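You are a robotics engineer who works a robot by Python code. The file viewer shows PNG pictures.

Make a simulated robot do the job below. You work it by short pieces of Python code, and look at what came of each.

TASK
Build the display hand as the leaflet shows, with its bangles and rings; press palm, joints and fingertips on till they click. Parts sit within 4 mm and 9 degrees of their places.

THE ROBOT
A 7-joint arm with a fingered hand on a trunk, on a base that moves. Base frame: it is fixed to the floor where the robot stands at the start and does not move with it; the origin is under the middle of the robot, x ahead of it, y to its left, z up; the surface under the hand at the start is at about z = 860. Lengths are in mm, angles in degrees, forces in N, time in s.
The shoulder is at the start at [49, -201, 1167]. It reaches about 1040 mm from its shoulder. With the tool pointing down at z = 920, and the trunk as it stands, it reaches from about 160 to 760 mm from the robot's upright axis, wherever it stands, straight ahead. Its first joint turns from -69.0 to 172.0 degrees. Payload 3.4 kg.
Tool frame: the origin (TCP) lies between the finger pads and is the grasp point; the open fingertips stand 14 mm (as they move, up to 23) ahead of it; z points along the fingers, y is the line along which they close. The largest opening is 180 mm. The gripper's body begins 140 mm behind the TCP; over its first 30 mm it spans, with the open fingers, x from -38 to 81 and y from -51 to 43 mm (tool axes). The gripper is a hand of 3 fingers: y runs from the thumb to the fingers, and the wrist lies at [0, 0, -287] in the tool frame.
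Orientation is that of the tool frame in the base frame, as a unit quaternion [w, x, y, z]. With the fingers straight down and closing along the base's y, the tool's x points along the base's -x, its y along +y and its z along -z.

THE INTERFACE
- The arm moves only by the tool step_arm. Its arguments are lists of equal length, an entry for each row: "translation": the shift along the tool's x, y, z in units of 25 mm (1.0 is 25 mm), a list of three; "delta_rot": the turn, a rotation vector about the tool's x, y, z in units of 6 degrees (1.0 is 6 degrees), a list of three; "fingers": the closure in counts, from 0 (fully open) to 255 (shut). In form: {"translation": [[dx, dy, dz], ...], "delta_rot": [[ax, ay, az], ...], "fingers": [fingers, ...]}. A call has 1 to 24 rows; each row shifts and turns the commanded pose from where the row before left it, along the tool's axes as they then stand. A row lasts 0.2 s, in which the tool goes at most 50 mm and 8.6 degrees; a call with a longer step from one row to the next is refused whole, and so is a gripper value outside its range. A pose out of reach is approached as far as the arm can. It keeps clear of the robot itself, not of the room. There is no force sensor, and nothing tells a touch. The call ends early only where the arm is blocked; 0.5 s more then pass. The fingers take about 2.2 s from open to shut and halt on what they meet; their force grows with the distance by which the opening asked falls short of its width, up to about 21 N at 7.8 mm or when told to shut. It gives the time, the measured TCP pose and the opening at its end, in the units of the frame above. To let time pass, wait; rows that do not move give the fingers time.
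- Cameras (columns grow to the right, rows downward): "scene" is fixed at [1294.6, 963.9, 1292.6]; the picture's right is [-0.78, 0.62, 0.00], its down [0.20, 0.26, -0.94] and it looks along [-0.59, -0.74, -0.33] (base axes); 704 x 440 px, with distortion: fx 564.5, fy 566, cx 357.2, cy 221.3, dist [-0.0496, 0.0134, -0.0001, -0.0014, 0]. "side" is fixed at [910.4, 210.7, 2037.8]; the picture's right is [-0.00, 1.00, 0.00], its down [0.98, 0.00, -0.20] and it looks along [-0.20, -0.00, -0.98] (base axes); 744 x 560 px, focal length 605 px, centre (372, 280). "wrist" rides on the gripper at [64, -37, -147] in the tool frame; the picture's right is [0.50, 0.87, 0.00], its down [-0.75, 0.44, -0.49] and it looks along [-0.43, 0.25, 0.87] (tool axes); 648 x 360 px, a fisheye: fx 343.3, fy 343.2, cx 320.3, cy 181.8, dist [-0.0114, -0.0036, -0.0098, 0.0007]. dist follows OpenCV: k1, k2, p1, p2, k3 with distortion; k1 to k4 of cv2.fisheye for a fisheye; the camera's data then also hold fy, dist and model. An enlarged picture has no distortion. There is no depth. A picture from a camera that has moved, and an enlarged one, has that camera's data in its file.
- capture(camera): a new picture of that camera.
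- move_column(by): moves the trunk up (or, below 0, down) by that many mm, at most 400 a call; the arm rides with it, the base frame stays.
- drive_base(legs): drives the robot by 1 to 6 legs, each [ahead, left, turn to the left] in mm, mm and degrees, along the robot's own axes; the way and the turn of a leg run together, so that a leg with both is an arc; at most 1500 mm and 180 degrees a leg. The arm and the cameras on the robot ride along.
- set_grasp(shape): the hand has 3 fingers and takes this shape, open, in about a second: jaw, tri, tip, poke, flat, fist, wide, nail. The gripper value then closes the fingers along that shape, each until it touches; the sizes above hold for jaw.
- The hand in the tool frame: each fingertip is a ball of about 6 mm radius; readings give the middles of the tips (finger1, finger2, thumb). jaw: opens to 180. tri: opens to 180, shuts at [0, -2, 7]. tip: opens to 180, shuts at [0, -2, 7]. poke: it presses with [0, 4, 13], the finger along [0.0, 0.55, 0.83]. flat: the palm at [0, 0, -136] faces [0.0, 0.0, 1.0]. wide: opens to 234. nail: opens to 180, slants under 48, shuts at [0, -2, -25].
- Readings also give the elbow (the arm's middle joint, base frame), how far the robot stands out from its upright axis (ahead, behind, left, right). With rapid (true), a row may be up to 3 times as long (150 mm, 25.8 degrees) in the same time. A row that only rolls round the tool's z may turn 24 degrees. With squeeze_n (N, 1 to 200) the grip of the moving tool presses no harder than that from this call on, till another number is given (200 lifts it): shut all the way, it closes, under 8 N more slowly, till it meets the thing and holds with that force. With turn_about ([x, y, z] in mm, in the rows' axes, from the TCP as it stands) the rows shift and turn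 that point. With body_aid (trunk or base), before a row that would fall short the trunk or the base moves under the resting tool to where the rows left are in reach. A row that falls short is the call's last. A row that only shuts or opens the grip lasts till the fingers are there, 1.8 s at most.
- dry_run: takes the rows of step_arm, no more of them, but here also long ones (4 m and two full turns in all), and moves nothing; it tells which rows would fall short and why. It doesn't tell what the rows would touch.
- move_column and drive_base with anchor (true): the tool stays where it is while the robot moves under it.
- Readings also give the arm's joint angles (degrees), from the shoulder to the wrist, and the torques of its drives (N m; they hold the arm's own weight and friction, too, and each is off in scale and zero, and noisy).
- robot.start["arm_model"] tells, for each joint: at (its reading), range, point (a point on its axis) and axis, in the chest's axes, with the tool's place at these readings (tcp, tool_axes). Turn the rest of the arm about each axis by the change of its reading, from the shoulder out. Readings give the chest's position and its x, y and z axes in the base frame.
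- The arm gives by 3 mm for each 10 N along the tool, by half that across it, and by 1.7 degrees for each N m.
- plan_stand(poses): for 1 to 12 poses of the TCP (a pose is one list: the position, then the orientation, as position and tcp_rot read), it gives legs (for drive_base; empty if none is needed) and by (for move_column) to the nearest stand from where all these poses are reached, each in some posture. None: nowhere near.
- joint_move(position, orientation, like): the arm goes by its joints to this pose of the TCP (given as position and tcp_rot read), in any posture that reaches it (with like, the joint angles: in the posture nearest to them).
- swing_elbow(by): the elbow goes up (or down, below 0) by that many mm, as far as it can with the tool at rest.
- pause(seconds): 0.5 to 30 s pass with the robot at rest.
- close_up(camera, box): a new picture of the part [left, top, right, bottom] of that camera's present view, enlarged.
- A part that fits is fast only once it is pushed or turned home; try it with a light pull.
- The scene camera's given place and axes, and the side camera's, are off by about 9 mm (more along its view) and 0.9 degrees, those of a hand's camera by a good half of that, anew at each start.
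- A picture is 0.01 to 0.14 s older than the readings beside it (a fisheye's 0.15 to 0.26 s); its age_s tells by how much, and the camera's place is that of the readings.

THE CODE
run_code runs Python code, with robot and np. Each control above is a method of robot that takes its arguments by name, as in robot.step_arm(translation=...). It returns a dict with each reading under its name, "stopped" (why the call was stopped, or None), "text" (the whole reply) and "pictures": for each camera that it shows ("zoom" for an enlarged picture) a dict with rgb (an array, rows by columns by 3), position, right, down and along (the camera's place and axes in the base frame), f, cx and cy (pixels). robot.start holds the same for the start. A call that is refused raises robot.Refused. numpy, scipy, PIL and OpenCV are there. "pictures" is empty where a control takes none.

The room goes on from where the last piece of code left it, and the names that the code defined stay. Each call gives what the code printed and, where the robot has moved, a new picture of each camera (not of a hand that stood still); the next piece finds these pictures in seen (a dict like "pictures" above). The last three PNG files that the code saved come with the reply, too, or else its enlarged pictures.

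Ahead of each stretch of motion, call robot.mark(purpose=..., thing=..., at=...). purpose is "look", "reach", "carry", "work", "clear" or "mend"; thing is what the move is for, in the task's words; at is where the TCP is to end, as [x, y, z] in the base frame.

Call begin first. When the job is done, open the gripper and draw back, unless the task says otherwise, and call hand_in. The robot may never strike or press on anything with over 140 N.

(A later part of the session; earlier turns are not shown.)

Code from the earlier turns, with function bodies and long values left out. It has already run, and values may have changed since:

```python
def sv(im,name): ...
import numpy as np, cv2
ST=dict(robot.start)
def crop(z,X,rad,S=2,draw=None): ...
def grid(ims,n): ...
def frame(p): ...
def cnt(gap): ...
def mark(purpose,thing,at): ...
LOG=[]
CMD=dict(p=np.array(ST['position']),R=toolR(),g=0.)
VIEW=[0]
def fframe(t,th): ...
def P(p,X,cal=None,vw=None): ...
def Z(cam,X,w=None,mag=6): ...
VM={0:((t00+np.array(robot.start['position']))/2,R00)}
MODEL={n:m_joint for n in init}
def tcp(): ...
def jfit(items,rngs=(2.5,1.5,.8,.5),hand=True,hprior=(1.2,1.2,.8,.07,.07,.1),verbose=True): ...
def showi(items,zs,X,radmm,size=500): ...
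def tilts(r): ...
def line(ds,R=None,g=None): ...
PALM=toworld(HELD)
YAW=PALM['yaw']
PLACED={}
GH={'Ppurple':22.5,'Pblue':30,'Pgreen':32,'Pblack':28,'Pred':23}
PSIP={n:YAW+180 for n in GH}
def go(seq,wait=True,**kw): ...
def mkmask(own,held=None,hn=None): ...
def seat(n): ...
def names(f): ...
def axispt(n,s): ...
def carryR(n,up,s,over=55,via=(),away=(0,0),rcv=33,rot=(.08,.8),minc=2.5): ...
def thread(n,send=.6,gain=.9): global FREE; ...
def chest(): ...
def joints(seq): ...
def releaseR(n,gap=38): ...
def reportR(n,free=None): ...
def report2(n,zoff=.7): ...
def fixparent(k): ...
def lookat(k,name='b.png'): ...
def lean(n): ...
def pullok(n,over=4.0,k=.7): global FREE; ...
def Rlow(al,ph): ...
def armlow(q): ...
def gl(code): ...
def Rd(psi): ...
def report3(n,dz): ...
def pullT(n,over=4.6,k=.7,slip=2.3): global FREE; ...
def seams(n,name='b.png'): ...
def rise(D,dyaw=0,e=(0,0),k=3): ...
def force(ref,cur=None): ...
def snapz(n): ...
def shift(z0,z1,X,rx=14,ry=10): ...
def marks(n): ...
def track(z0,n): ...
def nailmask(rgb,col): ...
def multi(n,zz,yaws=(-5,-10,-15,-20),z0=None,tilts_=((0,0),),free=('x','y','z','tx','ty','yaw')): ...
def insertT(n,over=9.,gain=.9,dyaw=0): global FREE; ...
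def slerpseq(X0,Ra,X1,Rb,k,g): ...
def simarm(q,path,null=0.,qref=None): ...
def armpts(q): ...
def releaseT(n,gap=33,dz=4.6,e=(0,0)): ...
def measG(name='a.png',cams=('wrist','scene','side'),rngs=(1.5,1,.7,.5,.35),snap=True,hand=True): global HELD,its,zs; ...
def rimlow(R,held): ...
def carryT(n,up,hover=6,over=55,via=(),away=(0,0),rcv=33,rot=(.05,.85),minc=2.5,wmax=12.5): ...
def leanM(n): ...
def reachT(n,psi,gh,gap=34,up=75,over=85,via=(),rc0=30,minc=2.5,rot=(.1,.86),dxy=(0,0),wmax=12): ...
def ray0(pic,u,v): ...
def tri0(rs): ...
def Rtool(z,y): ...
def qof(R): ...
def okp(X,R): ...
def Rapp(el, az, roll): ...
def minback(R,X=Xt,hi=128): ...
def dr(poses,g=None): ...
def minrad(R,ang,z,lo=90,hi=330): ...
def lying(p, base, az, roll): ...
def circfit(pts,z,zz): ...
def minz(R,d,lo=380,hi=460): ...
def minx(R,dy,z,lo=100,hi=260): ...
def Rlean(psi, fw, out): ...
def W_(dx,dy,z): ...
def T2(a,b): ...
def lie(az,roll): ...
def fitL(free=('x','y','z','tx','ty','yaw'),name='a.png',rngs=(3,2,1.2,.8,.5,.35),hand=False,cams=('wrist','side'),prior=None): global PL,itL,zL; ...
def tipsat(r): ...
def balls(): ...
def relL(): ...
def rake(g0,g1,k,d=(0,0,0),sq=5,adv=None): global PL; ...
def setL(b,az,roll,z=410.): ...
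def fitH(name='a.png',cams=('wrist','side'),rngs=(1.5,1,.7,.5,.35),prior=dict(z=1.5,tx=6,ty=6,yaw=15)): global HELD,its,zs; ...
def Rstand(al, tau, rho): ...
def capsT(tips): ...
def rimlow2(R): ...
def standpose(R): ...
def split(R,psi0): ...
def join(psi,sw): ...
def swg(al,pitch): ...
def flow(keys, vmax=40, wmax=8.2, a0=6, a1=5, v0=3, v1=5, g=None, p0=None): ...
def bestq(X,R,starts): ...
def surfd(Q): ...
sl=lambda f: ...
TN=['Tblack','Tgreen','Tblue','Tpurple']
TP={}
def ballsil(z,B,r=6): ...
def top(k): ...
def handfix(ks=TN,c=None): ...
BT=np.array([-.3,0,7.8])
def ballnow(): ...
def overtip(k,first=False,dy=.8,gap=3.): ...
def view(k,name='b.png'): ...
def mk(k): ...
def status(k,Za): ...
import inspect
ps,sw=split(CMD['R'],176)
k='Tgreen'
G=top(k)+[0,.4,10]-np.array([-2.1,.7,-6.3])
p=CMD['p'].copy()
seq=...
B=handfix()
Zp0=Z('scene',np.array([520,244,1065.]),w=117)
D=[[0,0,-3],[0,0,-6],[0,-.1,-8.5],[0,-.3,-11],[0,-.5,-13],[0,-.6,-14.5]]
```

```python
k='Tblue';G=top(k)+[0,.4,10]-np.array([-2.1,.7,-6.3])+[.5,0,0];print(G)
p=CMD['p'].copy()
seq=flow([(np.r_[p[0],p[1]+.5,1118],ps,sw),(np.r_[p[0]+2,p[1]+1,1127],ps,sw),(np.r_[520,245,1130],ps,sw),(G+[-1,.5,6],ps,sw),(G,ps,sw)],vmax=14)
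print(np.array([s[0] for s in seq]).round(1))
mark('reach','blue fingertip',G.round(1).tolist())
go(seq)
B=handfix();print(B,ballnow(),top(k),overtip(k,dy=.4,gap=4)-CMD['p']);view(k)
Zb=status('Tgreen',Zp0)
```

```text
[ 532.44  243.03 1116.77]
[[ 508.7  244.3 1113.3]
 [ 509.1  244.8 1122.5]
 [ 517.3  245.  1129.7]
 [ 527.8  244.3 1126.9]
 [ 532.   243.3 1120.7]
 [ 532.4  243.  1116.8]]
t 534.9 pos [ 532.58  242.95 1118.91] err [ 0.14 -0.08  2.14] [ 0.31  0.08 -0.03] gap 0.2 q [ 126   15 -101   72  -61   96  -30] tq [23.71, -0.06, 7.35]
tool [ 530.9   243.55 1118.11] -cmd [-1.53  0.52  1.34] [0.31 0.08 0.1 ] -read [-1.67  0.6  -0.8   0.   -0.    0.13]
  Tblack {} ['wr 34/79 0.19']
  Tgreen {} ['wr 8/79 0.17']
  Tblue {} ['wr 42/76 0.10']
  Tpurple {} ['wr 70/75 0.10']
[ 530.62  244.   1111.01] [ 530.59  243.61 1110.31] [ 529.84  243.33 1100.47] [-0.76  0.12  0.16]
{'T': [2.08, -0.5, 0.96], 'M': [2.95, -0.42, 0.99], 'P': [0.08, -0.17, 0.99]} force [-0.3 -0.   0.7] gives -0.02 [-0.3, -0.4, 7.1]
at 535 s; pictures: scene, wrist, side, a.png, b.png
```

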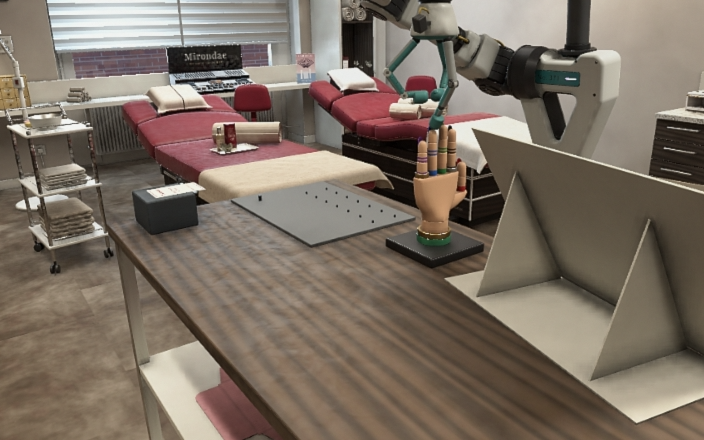

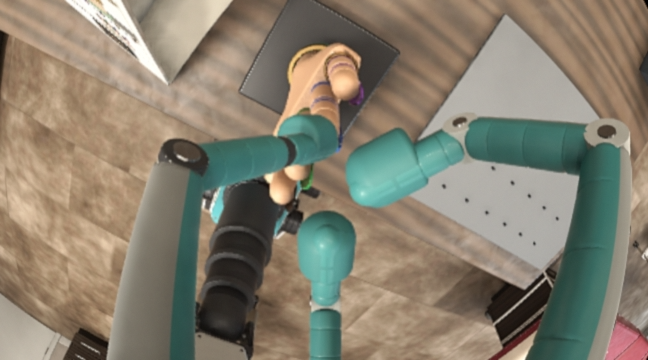

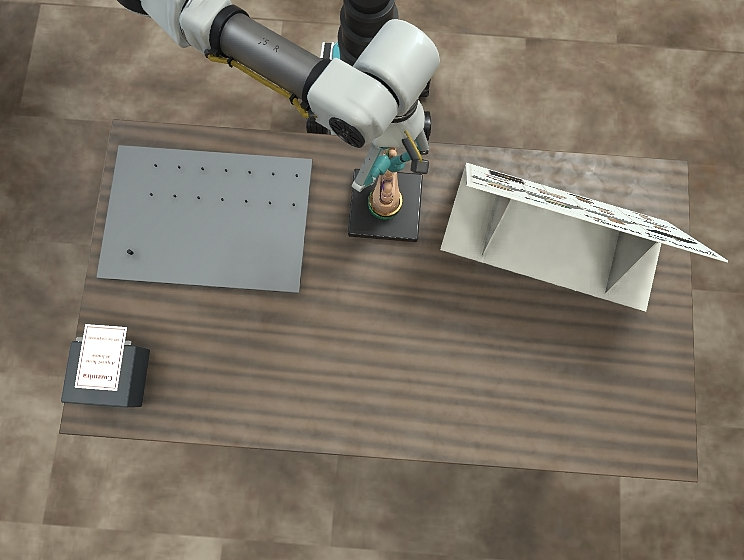

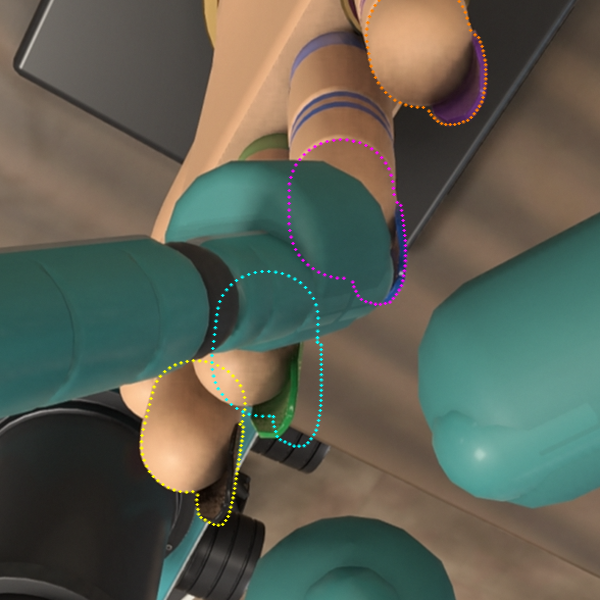

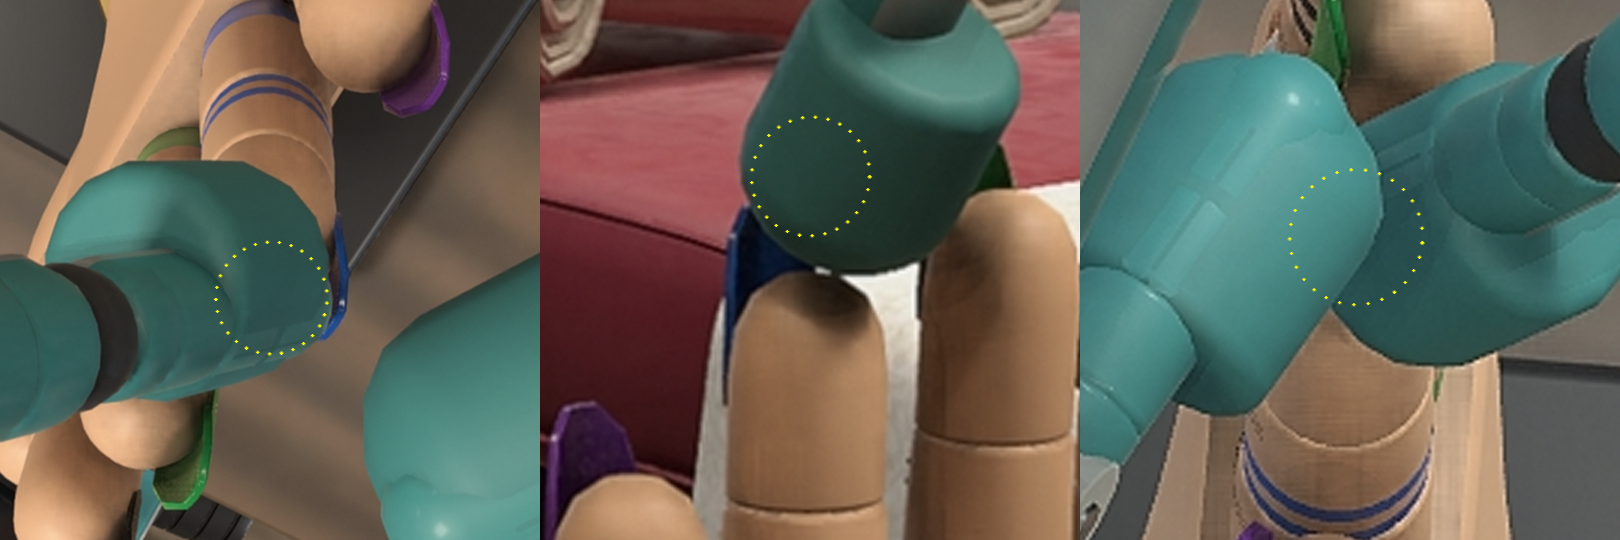

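```python
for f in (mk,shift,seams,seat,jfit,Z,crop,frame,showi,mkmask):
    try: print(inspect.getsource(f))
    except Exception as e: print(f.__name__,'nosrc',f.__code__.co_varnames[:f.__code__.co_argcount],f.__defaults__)
Zn=Z('scene',np.array([520,244,1065.]),w=117)
X=np.array([506,245,1062.])
sv(grid([crop(Zp0,X,200,3.6),crop(Zn,X,200,3.6)],2) if False else grid([crop(Zp0,X,220,3.6/2),crop(Zn,X,220,3.6/2)],2),'a.png')
```

```text
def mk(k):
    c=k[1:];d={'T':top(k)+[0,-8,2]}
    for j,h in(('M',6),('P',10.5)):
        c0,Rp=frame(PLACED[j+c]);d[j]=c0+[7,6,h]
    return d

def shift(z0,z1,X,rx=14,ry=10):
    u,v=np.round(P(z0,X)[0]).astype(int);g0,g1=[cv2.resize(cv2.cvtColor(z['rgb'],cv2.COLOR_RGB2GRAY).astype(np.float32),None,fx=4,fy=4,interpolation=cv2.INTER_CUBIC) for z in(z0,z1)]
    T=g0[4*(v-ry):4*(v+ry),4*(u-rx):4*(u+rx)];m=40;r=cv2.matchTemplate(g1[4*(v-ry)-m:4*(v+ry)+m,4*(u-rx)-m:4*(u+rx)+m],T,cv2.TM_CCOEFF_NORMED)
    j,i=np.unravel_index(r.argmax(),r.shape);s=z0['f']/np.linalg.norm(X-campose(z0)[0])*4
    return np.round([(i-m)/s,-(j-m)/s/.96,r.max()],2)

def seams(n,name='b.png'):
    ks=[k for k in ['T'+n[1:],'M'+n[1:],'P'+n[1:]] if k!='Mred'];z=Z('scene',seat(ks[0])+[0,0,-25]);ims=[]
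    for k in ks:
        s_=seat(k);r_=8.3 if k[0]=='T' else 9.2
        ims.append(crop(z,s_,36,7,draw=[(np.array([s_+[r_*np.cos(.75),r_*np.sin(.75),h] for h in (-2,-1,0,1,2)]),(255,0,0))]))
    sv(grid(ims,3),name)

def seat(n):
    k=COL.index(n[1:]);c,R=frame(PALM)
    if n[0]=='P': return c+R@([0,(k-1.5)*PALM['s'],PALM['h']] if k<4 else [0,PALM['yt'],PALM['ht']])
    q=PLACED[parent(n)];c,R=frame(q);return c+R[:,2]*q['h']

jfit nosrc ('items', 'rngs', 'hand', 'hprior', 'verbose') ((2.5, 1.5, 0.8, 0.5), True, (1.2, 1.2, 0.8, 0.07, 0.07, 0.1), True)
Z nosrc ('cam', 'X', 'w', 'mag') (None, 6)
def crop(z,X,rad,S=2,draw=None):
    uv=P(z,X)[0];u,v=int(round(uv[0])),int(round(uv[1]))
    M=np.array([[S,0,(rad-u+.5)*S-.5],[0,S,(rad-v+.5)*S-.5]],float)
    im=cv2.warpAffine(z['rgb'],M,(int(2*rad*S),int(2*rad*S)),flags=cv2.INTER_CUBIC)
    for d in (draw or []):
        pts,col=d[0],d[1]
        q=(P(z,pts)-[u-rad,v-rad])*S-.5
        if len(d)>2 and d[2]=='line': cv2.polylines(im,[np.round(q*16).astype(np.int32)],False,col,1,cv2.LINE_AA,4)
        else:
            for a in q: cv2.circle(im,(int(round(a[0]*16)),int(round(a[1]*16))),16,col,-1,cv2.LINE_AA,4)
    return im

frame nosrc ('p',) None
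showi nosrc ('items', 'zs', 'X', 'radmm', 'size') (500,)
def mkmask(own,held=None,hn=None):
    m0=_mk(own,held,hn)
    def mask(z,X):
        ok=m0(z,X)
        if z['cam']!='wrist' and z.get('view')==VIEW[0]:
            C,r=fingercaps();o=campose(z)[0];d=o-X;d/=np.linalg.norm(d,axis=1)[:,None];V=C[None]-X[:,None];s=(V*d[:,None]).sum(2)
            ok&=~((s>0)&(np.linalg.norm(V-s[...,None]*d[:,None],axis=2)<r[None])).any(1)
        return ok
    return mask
at 535 s; pictures: a.png
```

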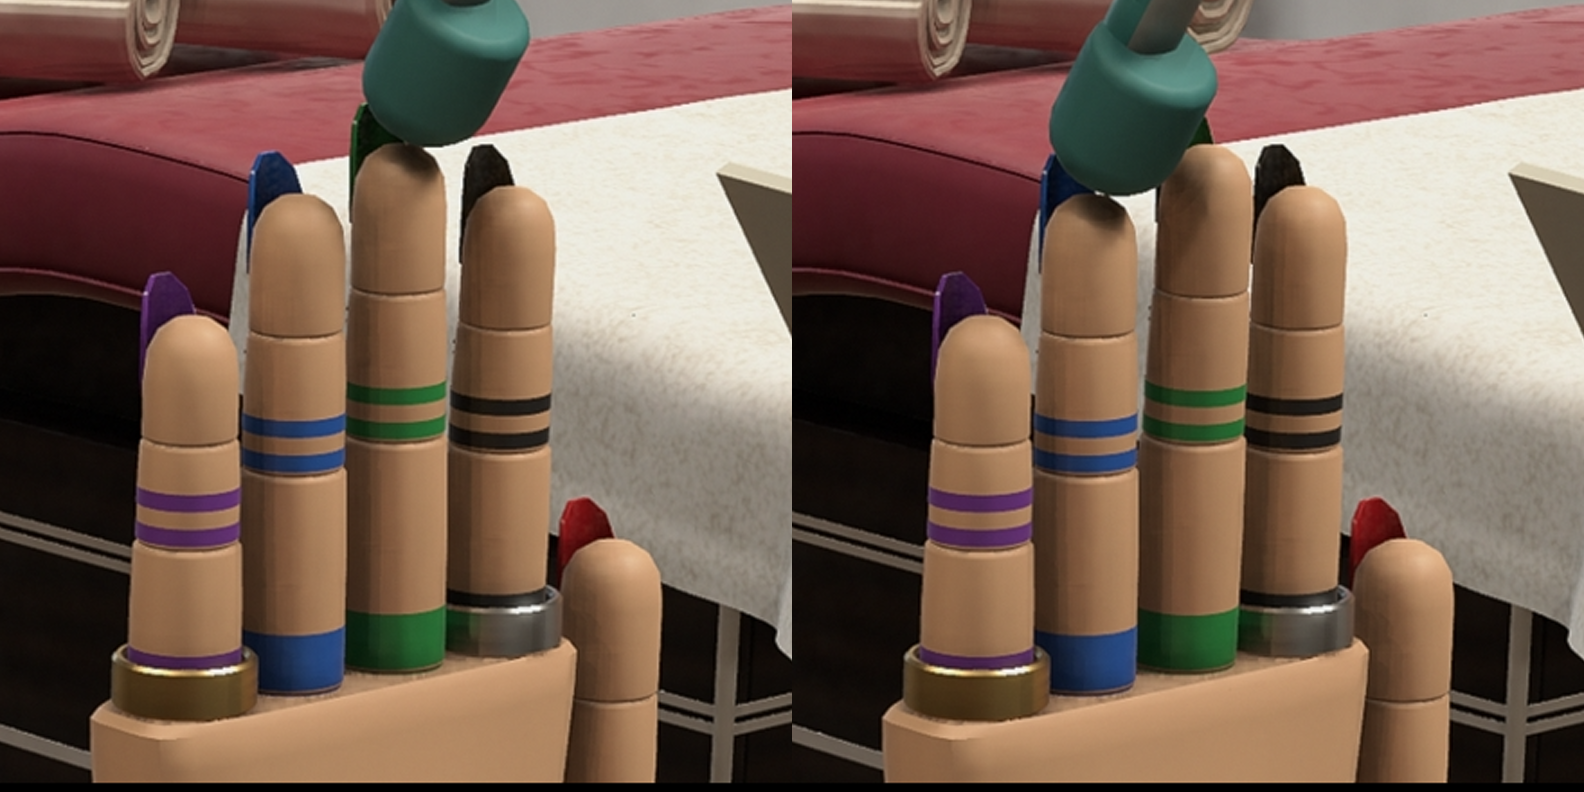

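```python
ims=[]
for z in (Zp0,Zn):
    for kk in ('Tgreen','Mgreen','Pgreen'):
        ims.append(crop(z,seat(kk),38,6.5))
sv(grid(ims,3),'a.png')
zs=Z('side',np.array([500,245,1090.]));zw=Z('wrist',np.array([503,246,1090.]),w=110)
sv(grid([crop(zs,np.array([500,245,1090.]),130,3),crop(zw,np.array([503,246,1090.]),260,1.5)],2),'b.png')
print({k_:{a:round(float(b),2) for a,b in v.items()} for k_,v in TP.items()})
print({k_:{a:round(float(b),2) for a,b in v.items()} for k_,v in PLACED.items() if 'green' in k_})
```

```text
{'Tblack': {'r0': 8.27, 'r1': 8.03, 'h': 23.46, 'dh': 9.33, 'xn': 8.61, 'k': 0.08, 'Rn': 8.68, 'w': 6.19, 'h0': 8.06, 'h1': 30.26, 'th_': 1.0, 'f0': 0.41, 'f1': 0.83, 'f3': 1.02, 'f4': 0.87, 'f5': 0.52, 'f6': 0.19, 'x': 482.03, 'y': 247.61, 'z': 1073.15, 'yaw': 85.55, 'tx': -0.98, 'ty': -0.93}, 'Tgreen': {'r0': 8.27, 'r1': 8.02, 'h': 25.11, 'dh': 8.86, 'xn': 8.53, 'k': -0.04, 'Rn': 9.05, 'w': 6.37, 'h0': 9.8, 'h1': 31.25, 'th_': 1.0, 'f0': 0.35, 'f1': 0.78, 'f3': 1.0, 'f4': 0.87, 'f5': 0.59, 'f6': 0.27, 'x': 506.32, 'y': 245.15, 'z': 1081.52, 'yaw': 86.04, 'tx': 0.52, 'ty': 0.55}, 'Tblue': {'r0': 8.25, 'r1': 8.0, 'h': 23.24, 'dh': 8.8, 'xn': 8.56, 'k': -0.04, 'Rn': 9.05, 'w': 6.25, 'h0': 7.46, 'h1': 29.73, 'th_': 1.0, 'f0': 0.35, 'f1': 0.78, 'f3': 1.0, 'f4': 0.87, 'f5': 0.59, 'f6': 0.27, 'x': 529.86, 'y': 243.63, 'z': 1077.23, 'yaw': 86.32, 'tx': 0.73, 'ty': -0.05}, 'Tpurple': {'r0': 8.25, 'r1': 8.0, 'h': 21.04, 'dh': 8.8, 'xn': 8.56, 'k': -0.04, 'Rn': 9.05, 'w': 6.25, 'h0': 5.44, 'h1': 26.44, 'th_': 1.0, 'f0': 0.35, 'f1': 0.78, 'f3': 1.0, 'f4': 0.87, 'f5': 0.59, 'f6': 0.27, 'x': 553.7, 'y': 241.89, 'z': 1061.48, 'yaw': 84.58, 'tx': 0.2, 'ty': -0.37}, 'Tred': {'r0': 9.45, 'r1': 9.13, 'h': 27.55, 'dh': 9.13, 'xn': 9.66, 'k': 0.26, 'Rn': 8.7, 'w': 6.83,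 'h0': 10.47, 'h1': 33.23, 'th_': 1.0, 'f0': 0.3, 'f1': 0.8, 'f3': 1.02, 'f4': 0.94, 'f5': 0.72, 'f6': 0.3, 'x': 452.1, 'y': 249.76, 'z': 1000.86, 'yaw': 87.05, 'tx': -0.18, 'ty': -0.06}}
Traceback (most recent call last):
  File "code267", line 9, in <module>
    print({k_:{a:round(float(b),2) for a,b in v.items()} for k_,v in PLACED.items() if 'green' in k_})
                       ~~~~~^^^
TypeError: float() argument must be a string or a real number, not 'list'
at 535 s; pictures: a.png, b.png
```

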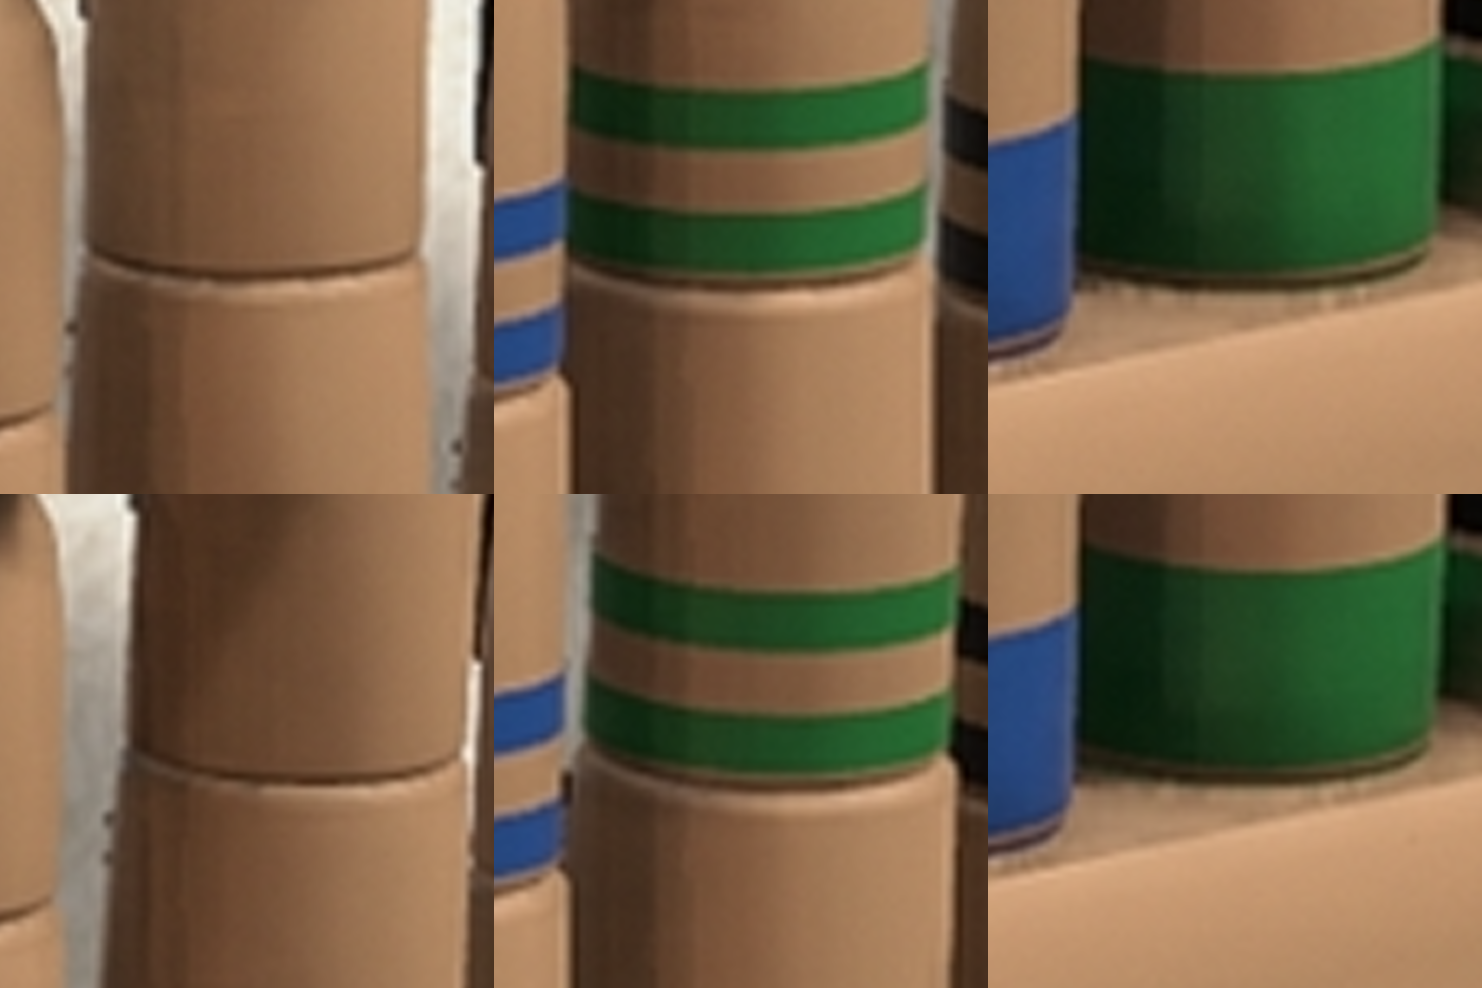

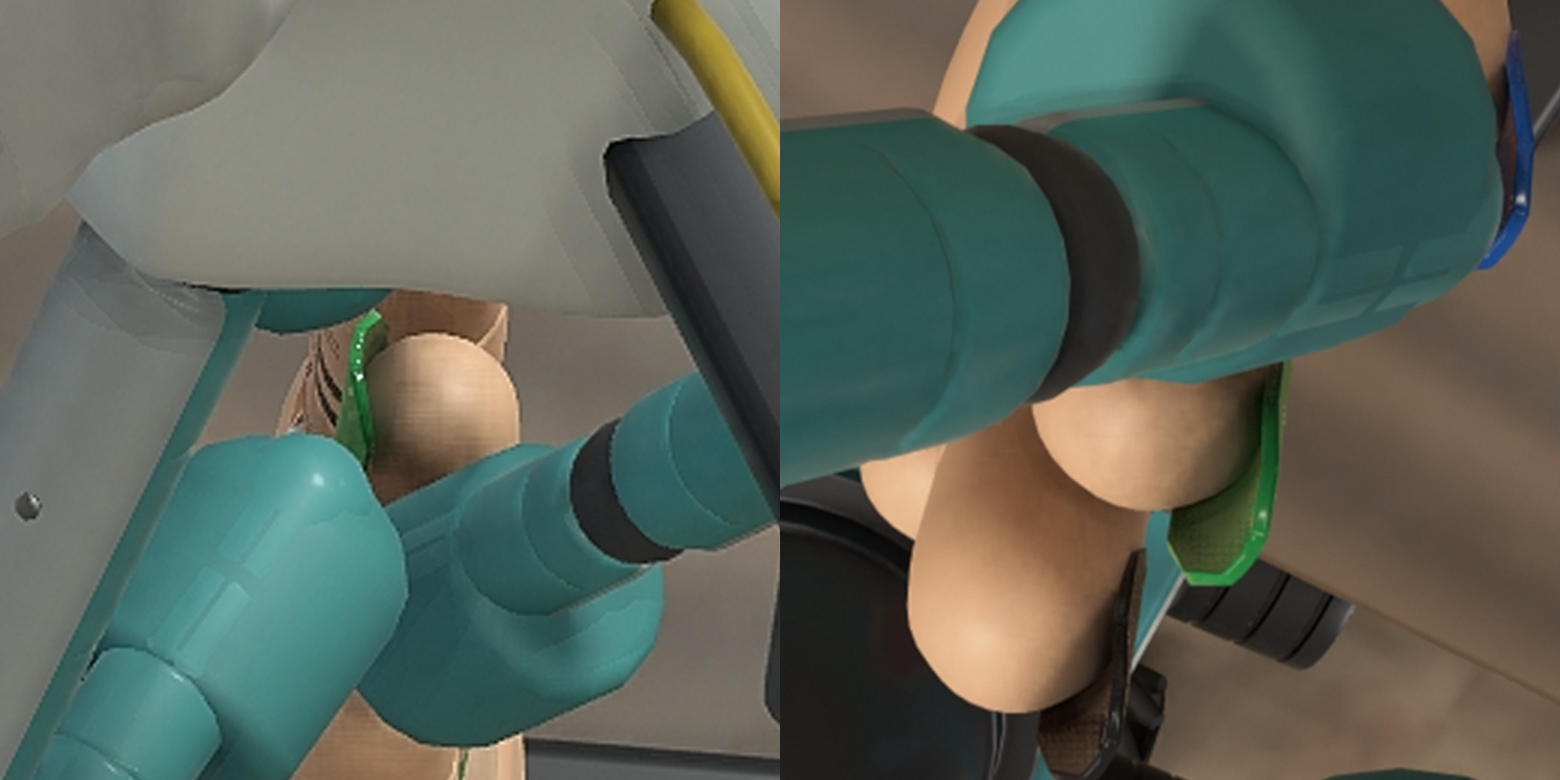

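```python
import types,copy
fs={n_:f for n_,f in globals().items() if isinstance(f,types.FunctionType) and f.__code__.co_filename.startswith('code')}
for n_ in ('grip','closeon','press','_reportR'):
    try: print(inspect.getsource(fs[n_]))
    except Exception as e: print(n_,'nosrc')
print(PSIP,GH,YAW,PALM)
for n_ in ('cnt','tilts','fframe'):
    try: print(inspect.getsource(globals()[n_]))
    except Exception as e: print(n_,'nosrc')
for l in LOG:
    if l[0]>230 and l[3][2]>990 and abs(l[3][1]-246)<15 and 440<l[3][0]<565:
        print(l[0],l[1].round(1),(l[3]-l[1]).round(1),np.round(split(l[2],176)[0],1),split(l[2],176)[1].round(1),np.round(l[5]).astype(int))
```

```text
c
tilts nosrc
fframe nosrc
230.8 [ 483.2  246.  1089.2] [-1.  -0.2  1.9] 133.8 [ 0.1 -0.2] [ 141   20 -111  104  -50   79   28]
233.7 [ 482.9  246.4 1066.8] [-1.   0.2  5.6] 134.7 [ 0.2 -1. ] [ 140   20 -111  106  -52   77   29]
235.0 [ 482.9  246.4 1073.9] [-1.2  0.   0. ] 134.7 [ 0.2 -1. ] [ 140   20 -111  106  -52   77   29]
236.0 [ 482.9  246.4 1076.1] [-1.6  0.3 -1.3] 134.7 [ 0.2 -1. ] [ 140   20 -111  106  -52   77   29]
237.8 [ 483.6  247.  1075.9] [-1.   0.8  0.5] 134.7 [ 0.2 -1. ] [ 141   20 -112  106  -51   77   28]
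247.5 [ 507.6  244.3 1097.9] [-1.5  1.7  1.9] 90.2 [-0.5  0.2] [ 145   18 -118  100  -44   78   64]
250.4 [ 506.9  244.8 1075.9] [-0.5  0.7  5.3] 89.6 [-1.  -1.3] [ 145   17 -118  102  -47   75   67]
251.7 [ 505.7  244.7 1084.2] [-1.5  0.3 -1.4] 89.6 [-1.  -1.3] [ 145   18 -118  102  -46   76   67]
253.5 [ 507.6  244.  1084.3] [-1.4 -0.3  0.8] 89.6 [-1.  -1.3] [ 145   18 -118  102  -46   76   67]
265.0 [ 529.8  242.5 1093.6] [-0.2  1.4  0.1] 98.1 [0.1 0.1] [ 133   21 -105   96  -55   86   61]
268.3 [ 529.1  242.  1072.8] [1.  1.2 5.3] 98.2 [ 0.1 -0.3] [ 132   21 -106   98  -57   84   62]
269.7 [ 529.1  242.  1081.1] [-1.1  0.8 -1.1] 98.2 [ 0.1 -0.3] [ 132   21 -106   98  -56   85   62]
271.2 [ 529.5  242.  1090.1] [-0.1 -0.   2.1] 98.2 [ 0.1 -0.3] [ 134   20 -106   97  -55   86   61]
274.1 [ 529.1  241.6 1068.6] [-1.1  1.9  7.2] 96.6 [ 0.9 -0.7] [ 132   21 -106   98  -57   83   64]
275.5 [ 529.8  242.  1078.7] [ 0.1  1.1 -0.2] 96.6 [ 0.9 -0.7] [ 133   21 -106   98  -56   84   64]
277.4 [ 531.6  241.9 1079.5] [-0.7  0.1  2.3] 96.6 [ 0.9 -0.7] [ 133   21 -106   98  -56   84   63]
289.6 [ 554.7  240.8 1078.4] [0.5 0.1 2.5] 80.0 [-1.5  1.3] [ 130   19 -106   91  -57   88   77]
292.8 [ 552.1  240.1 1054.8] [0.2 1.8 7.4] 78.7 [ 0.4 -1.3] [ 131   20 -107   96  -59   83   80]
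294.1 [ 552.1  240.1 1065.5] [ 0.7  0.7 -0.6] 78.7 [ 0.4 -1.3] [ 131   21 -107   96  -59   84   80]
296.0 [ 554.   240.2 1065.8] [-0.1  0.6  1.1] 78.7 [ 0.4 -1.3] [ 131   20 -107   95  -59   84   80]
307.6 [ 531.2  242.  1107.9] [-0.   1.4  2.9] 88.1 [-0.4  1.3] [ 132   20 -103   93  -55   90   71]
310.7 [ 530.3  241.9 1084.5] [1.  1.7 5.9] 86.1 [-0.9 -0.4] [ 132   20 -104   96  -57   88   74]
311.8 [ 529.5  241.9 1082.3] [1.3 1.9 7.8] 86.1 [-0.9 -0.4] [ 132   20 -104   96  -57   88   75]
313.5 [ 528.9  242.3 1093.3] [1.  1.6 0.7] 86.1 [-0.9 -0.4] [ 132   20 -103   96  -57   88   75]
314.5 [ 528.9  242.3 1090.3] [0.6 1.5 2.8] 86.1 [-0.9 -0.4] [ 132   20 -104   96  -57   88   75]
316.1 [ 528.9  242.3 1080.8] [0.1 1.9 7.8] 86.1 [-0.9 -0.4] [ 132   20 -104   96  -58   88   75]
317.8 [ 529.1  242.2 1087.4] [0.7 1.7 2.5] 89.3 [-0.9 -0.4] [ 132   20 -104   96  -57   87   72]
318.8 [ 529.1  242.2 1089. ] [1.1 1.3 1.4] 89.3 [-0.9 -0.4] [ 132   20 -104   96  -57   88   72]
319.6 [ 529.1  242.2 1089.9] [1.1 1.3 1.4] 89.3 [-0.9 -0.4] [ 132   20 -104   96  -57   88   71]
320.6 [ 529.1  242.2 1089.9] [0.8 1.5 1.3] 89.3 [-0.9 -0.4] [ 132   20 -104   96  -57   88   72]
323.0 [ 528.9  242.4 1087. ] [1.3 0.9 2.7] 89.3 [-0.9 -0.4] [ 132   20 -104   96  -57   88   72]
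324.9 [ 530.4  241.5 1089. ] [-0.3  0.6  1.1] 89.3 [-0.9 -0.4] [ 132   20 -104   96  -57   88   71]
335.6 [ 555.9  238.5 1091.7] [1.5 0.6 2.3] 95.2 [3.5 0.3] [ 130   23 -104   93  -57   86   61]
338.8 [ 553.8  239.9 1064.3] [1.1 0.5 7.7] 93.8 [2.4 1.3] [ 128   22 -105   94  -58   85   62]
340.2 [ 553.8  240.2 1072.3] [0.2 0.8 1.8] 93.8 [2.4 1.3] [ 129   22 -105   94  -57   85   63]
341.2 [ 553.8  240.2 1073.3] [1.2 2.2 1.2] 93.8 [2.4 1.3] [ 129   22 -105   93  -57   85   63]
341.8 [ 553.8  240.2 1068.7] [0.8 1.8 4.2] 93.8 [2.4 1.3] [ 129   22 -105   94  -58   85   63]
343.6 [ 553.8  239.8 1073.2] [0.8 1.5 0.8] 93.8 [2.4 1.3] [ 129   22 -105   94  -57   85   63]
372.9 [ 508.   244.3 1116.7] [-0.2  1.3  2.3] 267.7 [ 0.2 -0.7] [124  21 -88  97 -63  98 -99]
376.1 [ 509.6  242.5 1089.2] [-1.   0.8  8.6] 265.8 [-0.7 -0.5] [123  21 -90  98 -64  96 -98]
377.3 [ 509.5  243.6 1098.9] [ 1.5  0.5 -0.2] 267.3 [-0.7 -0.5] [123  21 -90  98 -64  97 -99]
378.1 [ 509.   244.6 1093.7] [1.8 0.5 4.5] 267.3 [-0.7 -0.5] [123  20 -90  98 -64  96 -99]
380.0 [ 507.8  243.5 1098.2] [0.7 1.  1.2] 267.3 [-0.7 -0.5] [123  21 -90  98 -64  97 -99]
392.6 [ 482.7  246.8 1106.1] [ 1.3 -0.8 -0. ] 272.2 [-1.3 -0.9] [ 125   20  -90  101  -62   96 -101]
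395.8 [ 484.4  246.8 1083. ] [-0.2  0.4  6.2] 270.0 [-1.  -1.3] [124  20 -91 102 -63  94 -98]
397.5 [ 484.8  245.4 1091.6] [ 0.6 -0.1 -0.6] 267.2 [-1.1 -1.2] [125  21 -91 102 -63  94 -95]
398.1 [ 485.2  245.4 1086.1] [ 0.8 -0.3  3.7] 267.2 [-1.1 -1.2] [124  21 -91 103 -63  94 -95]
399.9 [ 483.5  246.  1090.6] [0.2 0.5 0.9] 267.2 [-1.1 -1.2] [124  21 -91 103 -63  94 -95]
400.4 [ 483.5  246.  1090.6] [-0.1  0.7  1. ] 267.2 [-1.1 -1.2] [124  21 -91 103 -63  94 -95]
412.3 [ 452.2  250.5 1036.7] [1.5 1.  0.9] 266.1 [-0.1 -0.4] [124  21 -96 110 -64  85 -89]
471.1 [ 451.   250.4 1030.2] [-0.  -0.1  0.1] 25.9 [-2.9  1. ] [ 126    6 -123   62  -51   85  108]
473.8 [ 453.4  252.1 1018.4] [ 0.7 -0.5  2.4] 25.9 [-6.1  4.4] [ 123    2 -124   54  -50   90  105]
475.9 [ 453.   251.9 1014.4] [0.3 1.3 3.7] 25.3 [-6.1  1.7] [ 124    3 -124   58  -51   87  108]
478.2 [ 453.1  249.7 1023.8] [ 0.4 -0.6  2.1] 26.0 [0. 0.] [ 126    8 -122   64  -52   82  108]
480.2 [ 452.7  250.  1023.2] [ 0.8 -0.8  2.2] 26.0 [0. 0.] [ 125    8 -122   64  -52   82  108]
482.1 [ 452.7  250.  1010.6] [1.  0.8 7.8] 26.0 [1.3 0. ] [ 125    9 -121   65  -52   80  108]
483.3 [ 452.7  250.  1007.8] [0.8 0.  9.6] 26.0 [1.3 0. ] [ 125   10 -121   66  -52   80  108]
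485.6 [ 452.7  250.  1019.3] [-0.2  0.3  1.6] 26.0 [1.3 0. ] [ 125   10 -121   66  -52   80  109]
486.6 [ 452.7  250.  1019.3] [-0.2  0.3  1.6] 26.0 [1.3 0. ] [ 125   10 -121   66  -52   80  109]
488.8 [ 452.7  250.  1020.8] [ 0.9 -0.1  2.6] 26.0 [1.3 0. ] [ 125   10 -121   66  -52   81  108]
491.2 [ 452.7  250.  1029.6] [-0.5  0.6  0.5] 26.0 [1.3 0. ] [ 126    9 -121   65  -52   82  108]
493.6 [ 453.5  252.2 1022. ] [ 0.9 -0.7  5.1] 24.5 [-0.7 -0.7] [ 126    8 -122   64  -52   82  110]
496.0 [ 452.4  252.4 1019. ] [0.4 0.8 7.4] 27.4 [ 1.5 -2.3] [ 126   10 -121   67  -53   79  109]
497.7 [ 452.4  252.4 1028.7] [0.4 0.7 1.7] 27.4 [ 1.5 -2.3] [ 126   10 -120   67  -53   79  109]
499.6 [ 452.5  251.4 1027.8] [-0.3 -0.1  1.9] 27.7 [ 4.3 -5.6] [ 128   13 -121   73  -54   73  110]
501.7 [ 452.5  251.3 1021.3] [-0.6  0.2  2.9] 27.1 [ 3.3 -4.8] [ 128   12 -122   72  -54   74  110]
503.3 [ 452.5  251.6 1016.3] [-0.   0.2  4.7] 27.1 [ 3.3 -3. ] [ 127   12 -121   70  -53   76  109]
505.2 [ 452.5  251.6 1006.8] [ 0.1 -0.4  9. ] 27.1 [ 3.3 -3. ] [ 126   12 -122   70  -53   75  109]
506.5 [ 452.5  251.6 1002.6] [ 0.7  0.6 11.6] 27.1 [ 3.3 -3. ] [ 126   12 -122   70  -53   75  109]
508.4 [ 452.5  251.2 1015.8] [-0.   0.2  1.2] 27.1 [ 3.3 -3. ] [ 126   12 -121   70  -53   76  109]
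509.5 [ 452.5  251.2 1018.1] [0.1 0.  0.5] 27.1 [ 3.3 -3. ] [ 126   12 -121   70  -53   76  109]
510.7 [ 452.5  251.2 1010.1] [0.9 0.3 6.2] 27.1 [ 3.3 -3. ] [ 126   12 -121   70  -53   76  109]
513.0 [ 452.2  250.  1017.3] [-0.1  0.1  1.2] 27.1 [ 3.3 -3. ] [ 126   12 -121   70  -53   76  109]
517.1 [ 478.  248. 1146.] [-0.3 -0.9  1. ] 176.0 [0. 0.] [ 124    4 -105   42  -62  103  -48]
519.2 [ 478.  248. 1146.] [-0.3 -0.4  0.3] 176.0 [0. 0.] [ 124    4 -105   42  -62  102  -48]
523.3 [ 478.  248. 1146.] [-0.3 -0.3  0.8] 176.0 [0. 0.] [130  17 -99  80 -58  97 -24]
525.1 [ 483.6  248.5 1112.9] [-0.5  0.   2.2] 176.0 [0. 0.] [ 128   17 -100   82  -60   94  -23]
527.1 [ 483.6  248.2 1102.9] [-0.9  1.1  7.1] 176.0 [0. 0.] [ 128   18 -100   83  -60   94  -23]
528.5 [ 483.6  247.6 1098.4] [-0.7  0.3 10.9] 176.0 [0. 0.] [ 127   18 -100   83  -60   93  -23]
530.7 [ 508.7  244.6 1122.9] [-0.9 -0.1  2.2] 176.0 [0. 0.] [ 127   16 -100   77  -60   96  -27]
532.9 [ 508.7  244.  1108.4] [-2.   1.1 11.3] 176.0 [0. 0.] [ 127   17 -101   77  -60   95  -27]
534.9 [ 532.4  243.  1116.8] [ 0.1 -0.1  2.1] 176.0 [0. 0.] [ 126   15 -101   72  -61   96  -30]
at 535 s; pictures: none, as the robot has not moved
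```

```python
TP0=copy.deepcopy(TP)
c=np.array([510,246,1092.]);zz=[Z('wrist',c,w=170),Z('scene',c)]
g0=dict(TP['Tgreen']);g0['y']+=3;g0['x']-=.3;g0['tx']=-2.5
I=jfit([dict(n=kk,m=MODEL[kk],p=(g0 if kk=='Tgreen' else dict(TP[kk])),free=['x','y','z','tx','ty'],zs=zz,mask=mkmask(kk),prior=dict(z=.7,tx=3,ty=3)) for kk in TN],rngs=(2,1.5,1,.6,.4),hand=False)
for it in I:
    c0,Rp=frame(it['p']);print(it['n'],'base',c0-frame(TP0[it['n']])[0],'top',c0+Rp[:,2]*it['p']['h']-top(it['n']))
sv(grid(showi(I,zz,c,50,750),2),'a.png')
print(BT,[ (r,np.round(tilts(r),1)) for r in (6,10,14,18,22,30)])
print(fframe(np.array([0,-14,7.]),tilts(14)[1]))
print([(w_,cnt(w_)) for w_ in (10,16,20,24,30,36)])
```

```text
Tblack {'x': 481.5, 'y': 247.76, 'z': 1072.9, 'tx': -1.46, 'ty': -0.17} ['wr 44/79 0.09', 'sc 49/74 0.11']
  Tgreen {'x': 506.87, 'y': 248.29, 'z': 1081.45, 'tx': -0.84, 'ty': -0.54} ['wr 34/78 0.13', 'sc 41/74 0.08']
  Tblue {'x': 529.95, 'y': 243.4, 'z': 1077.16, 'tx': 0.37, 'ty': -0.06} ['wr 44/76 0.06', 'sc 49/73 0.08']
  Tpurple {'x': 553.98, 'y': 241.86, 'z': 1061.58, 'tx': 0.43, 'ty': -1.06} ['wr 59/75 0.07', 'sc 49/72 0.09']
Tblack base [-0.53  0.15 -0.25] top [-0.21  0.35 -0.25]
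Tgreen base [ 0.55  3.13 -0.07] top [ 0.08  3.73 -0.07]
Tblue base [ 0.1  -0.23 -0.07] top [ 0.09 -0.08 -0.07]
Tpurple base [ 0.28 -0.02  0.1 ] top [ 0.03 -0.11  0.09]
[-0.3  0.   7.8] [(6, array([46., 32.])), (10, array([44.4, 30.6])), (14, array([42.9, 29.2])), (18, array([41.4, 27.9])), (22, array([39.8, 26.5])), (30, array([36.7, 23.7]))]
[[ 0.    1.    0.  ]
 [-0.87  0.    0.49]
 [ 0.49 -0.    0.87]]
[(10, 240.83333333333331), (16, 232.33333333333334), (20, 226.66666666666666), (24, 221.0), (30, 212.5), (36, 204.0)]
at 535 s; pictures: a.png
```

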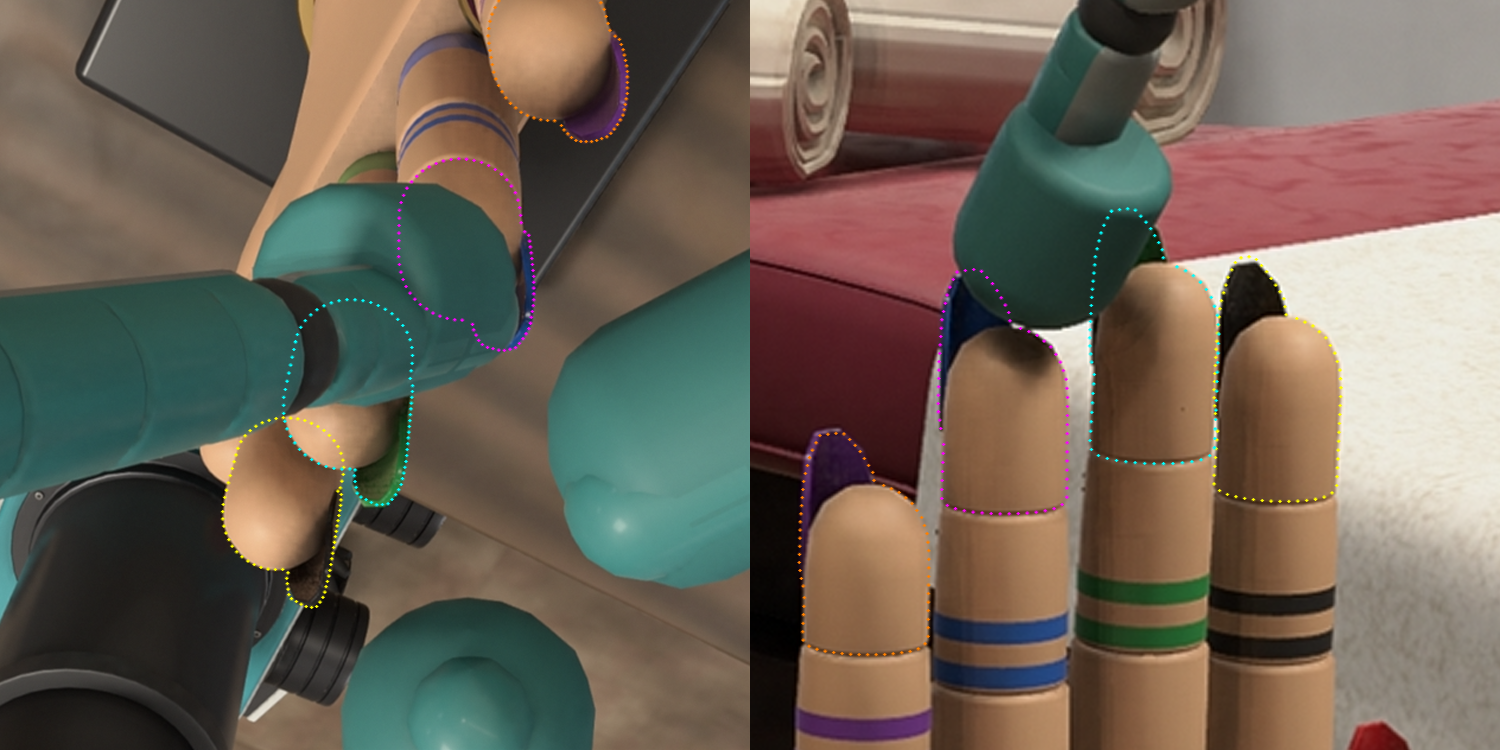

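```python
GP=dict(I[1]['p'])
t,R=tcp();tp=np.array(ST['fingertips'][2],float);print(ST['fingertips'],t)
Bw=t+R@tp
zsn=Z('scene',Bw);zsw=Z('wrist',Bw,w=170);zss=Z('side',Bw)
def padpts(tp,F,a=5.5,Rr=11.5,we=6.,rho=8.,wb=-16,n=36):
    prof=[(Rr,w) for w in np.linspace(wb,we-rho,5)]+[(Rr-rho+rho*np.cos(p),we-rho+rho*np.sin(p)) for p in np.linspace(0,np.pi/2,7)[1:]]+[(0,we)]
    A=np.linspace(0,2*np.pi,n,endpoint=False)
    return np.array([tp+F@[a+r*np.cos(q),r*np.sin(q),w] for r,w in prof for q in A])
from scipy.spatial import ConvexHull
def hull(z,Q):
    uv=P(z,Q);return Q[ConvexHull(uv).vertices]
th=np.radians(33.5);F=np.array([[0,-np.cos(th),np.sin(th)],[1,0,0],[0,np.sin(th),np.cos(th)]]).T
Q=padpts(tp,F)@R.T+t
ims=[]
for z,r_,S_ in ((zsw,240,1.125),(zsn,68,4),(zss,90,3)):
    H=hull(z,Q);ims.append(crop(z,Bw+[0,5,5],r_,S_,draw=[(np.r_[H,H[:1]],(255,0,0),'line'),(ballsil(z,Bw),(255,255,0))])[:540,:540])
sv(grid(ims,3),'a.png')
```

```text
[[13.1, 7.7, -45.7], [-13.6, 8.0, -45.9], [-0.3, -0.4, 7.1]] [ 530.9   243.55 1118.11]
at 535 s; pictures: a.png
```

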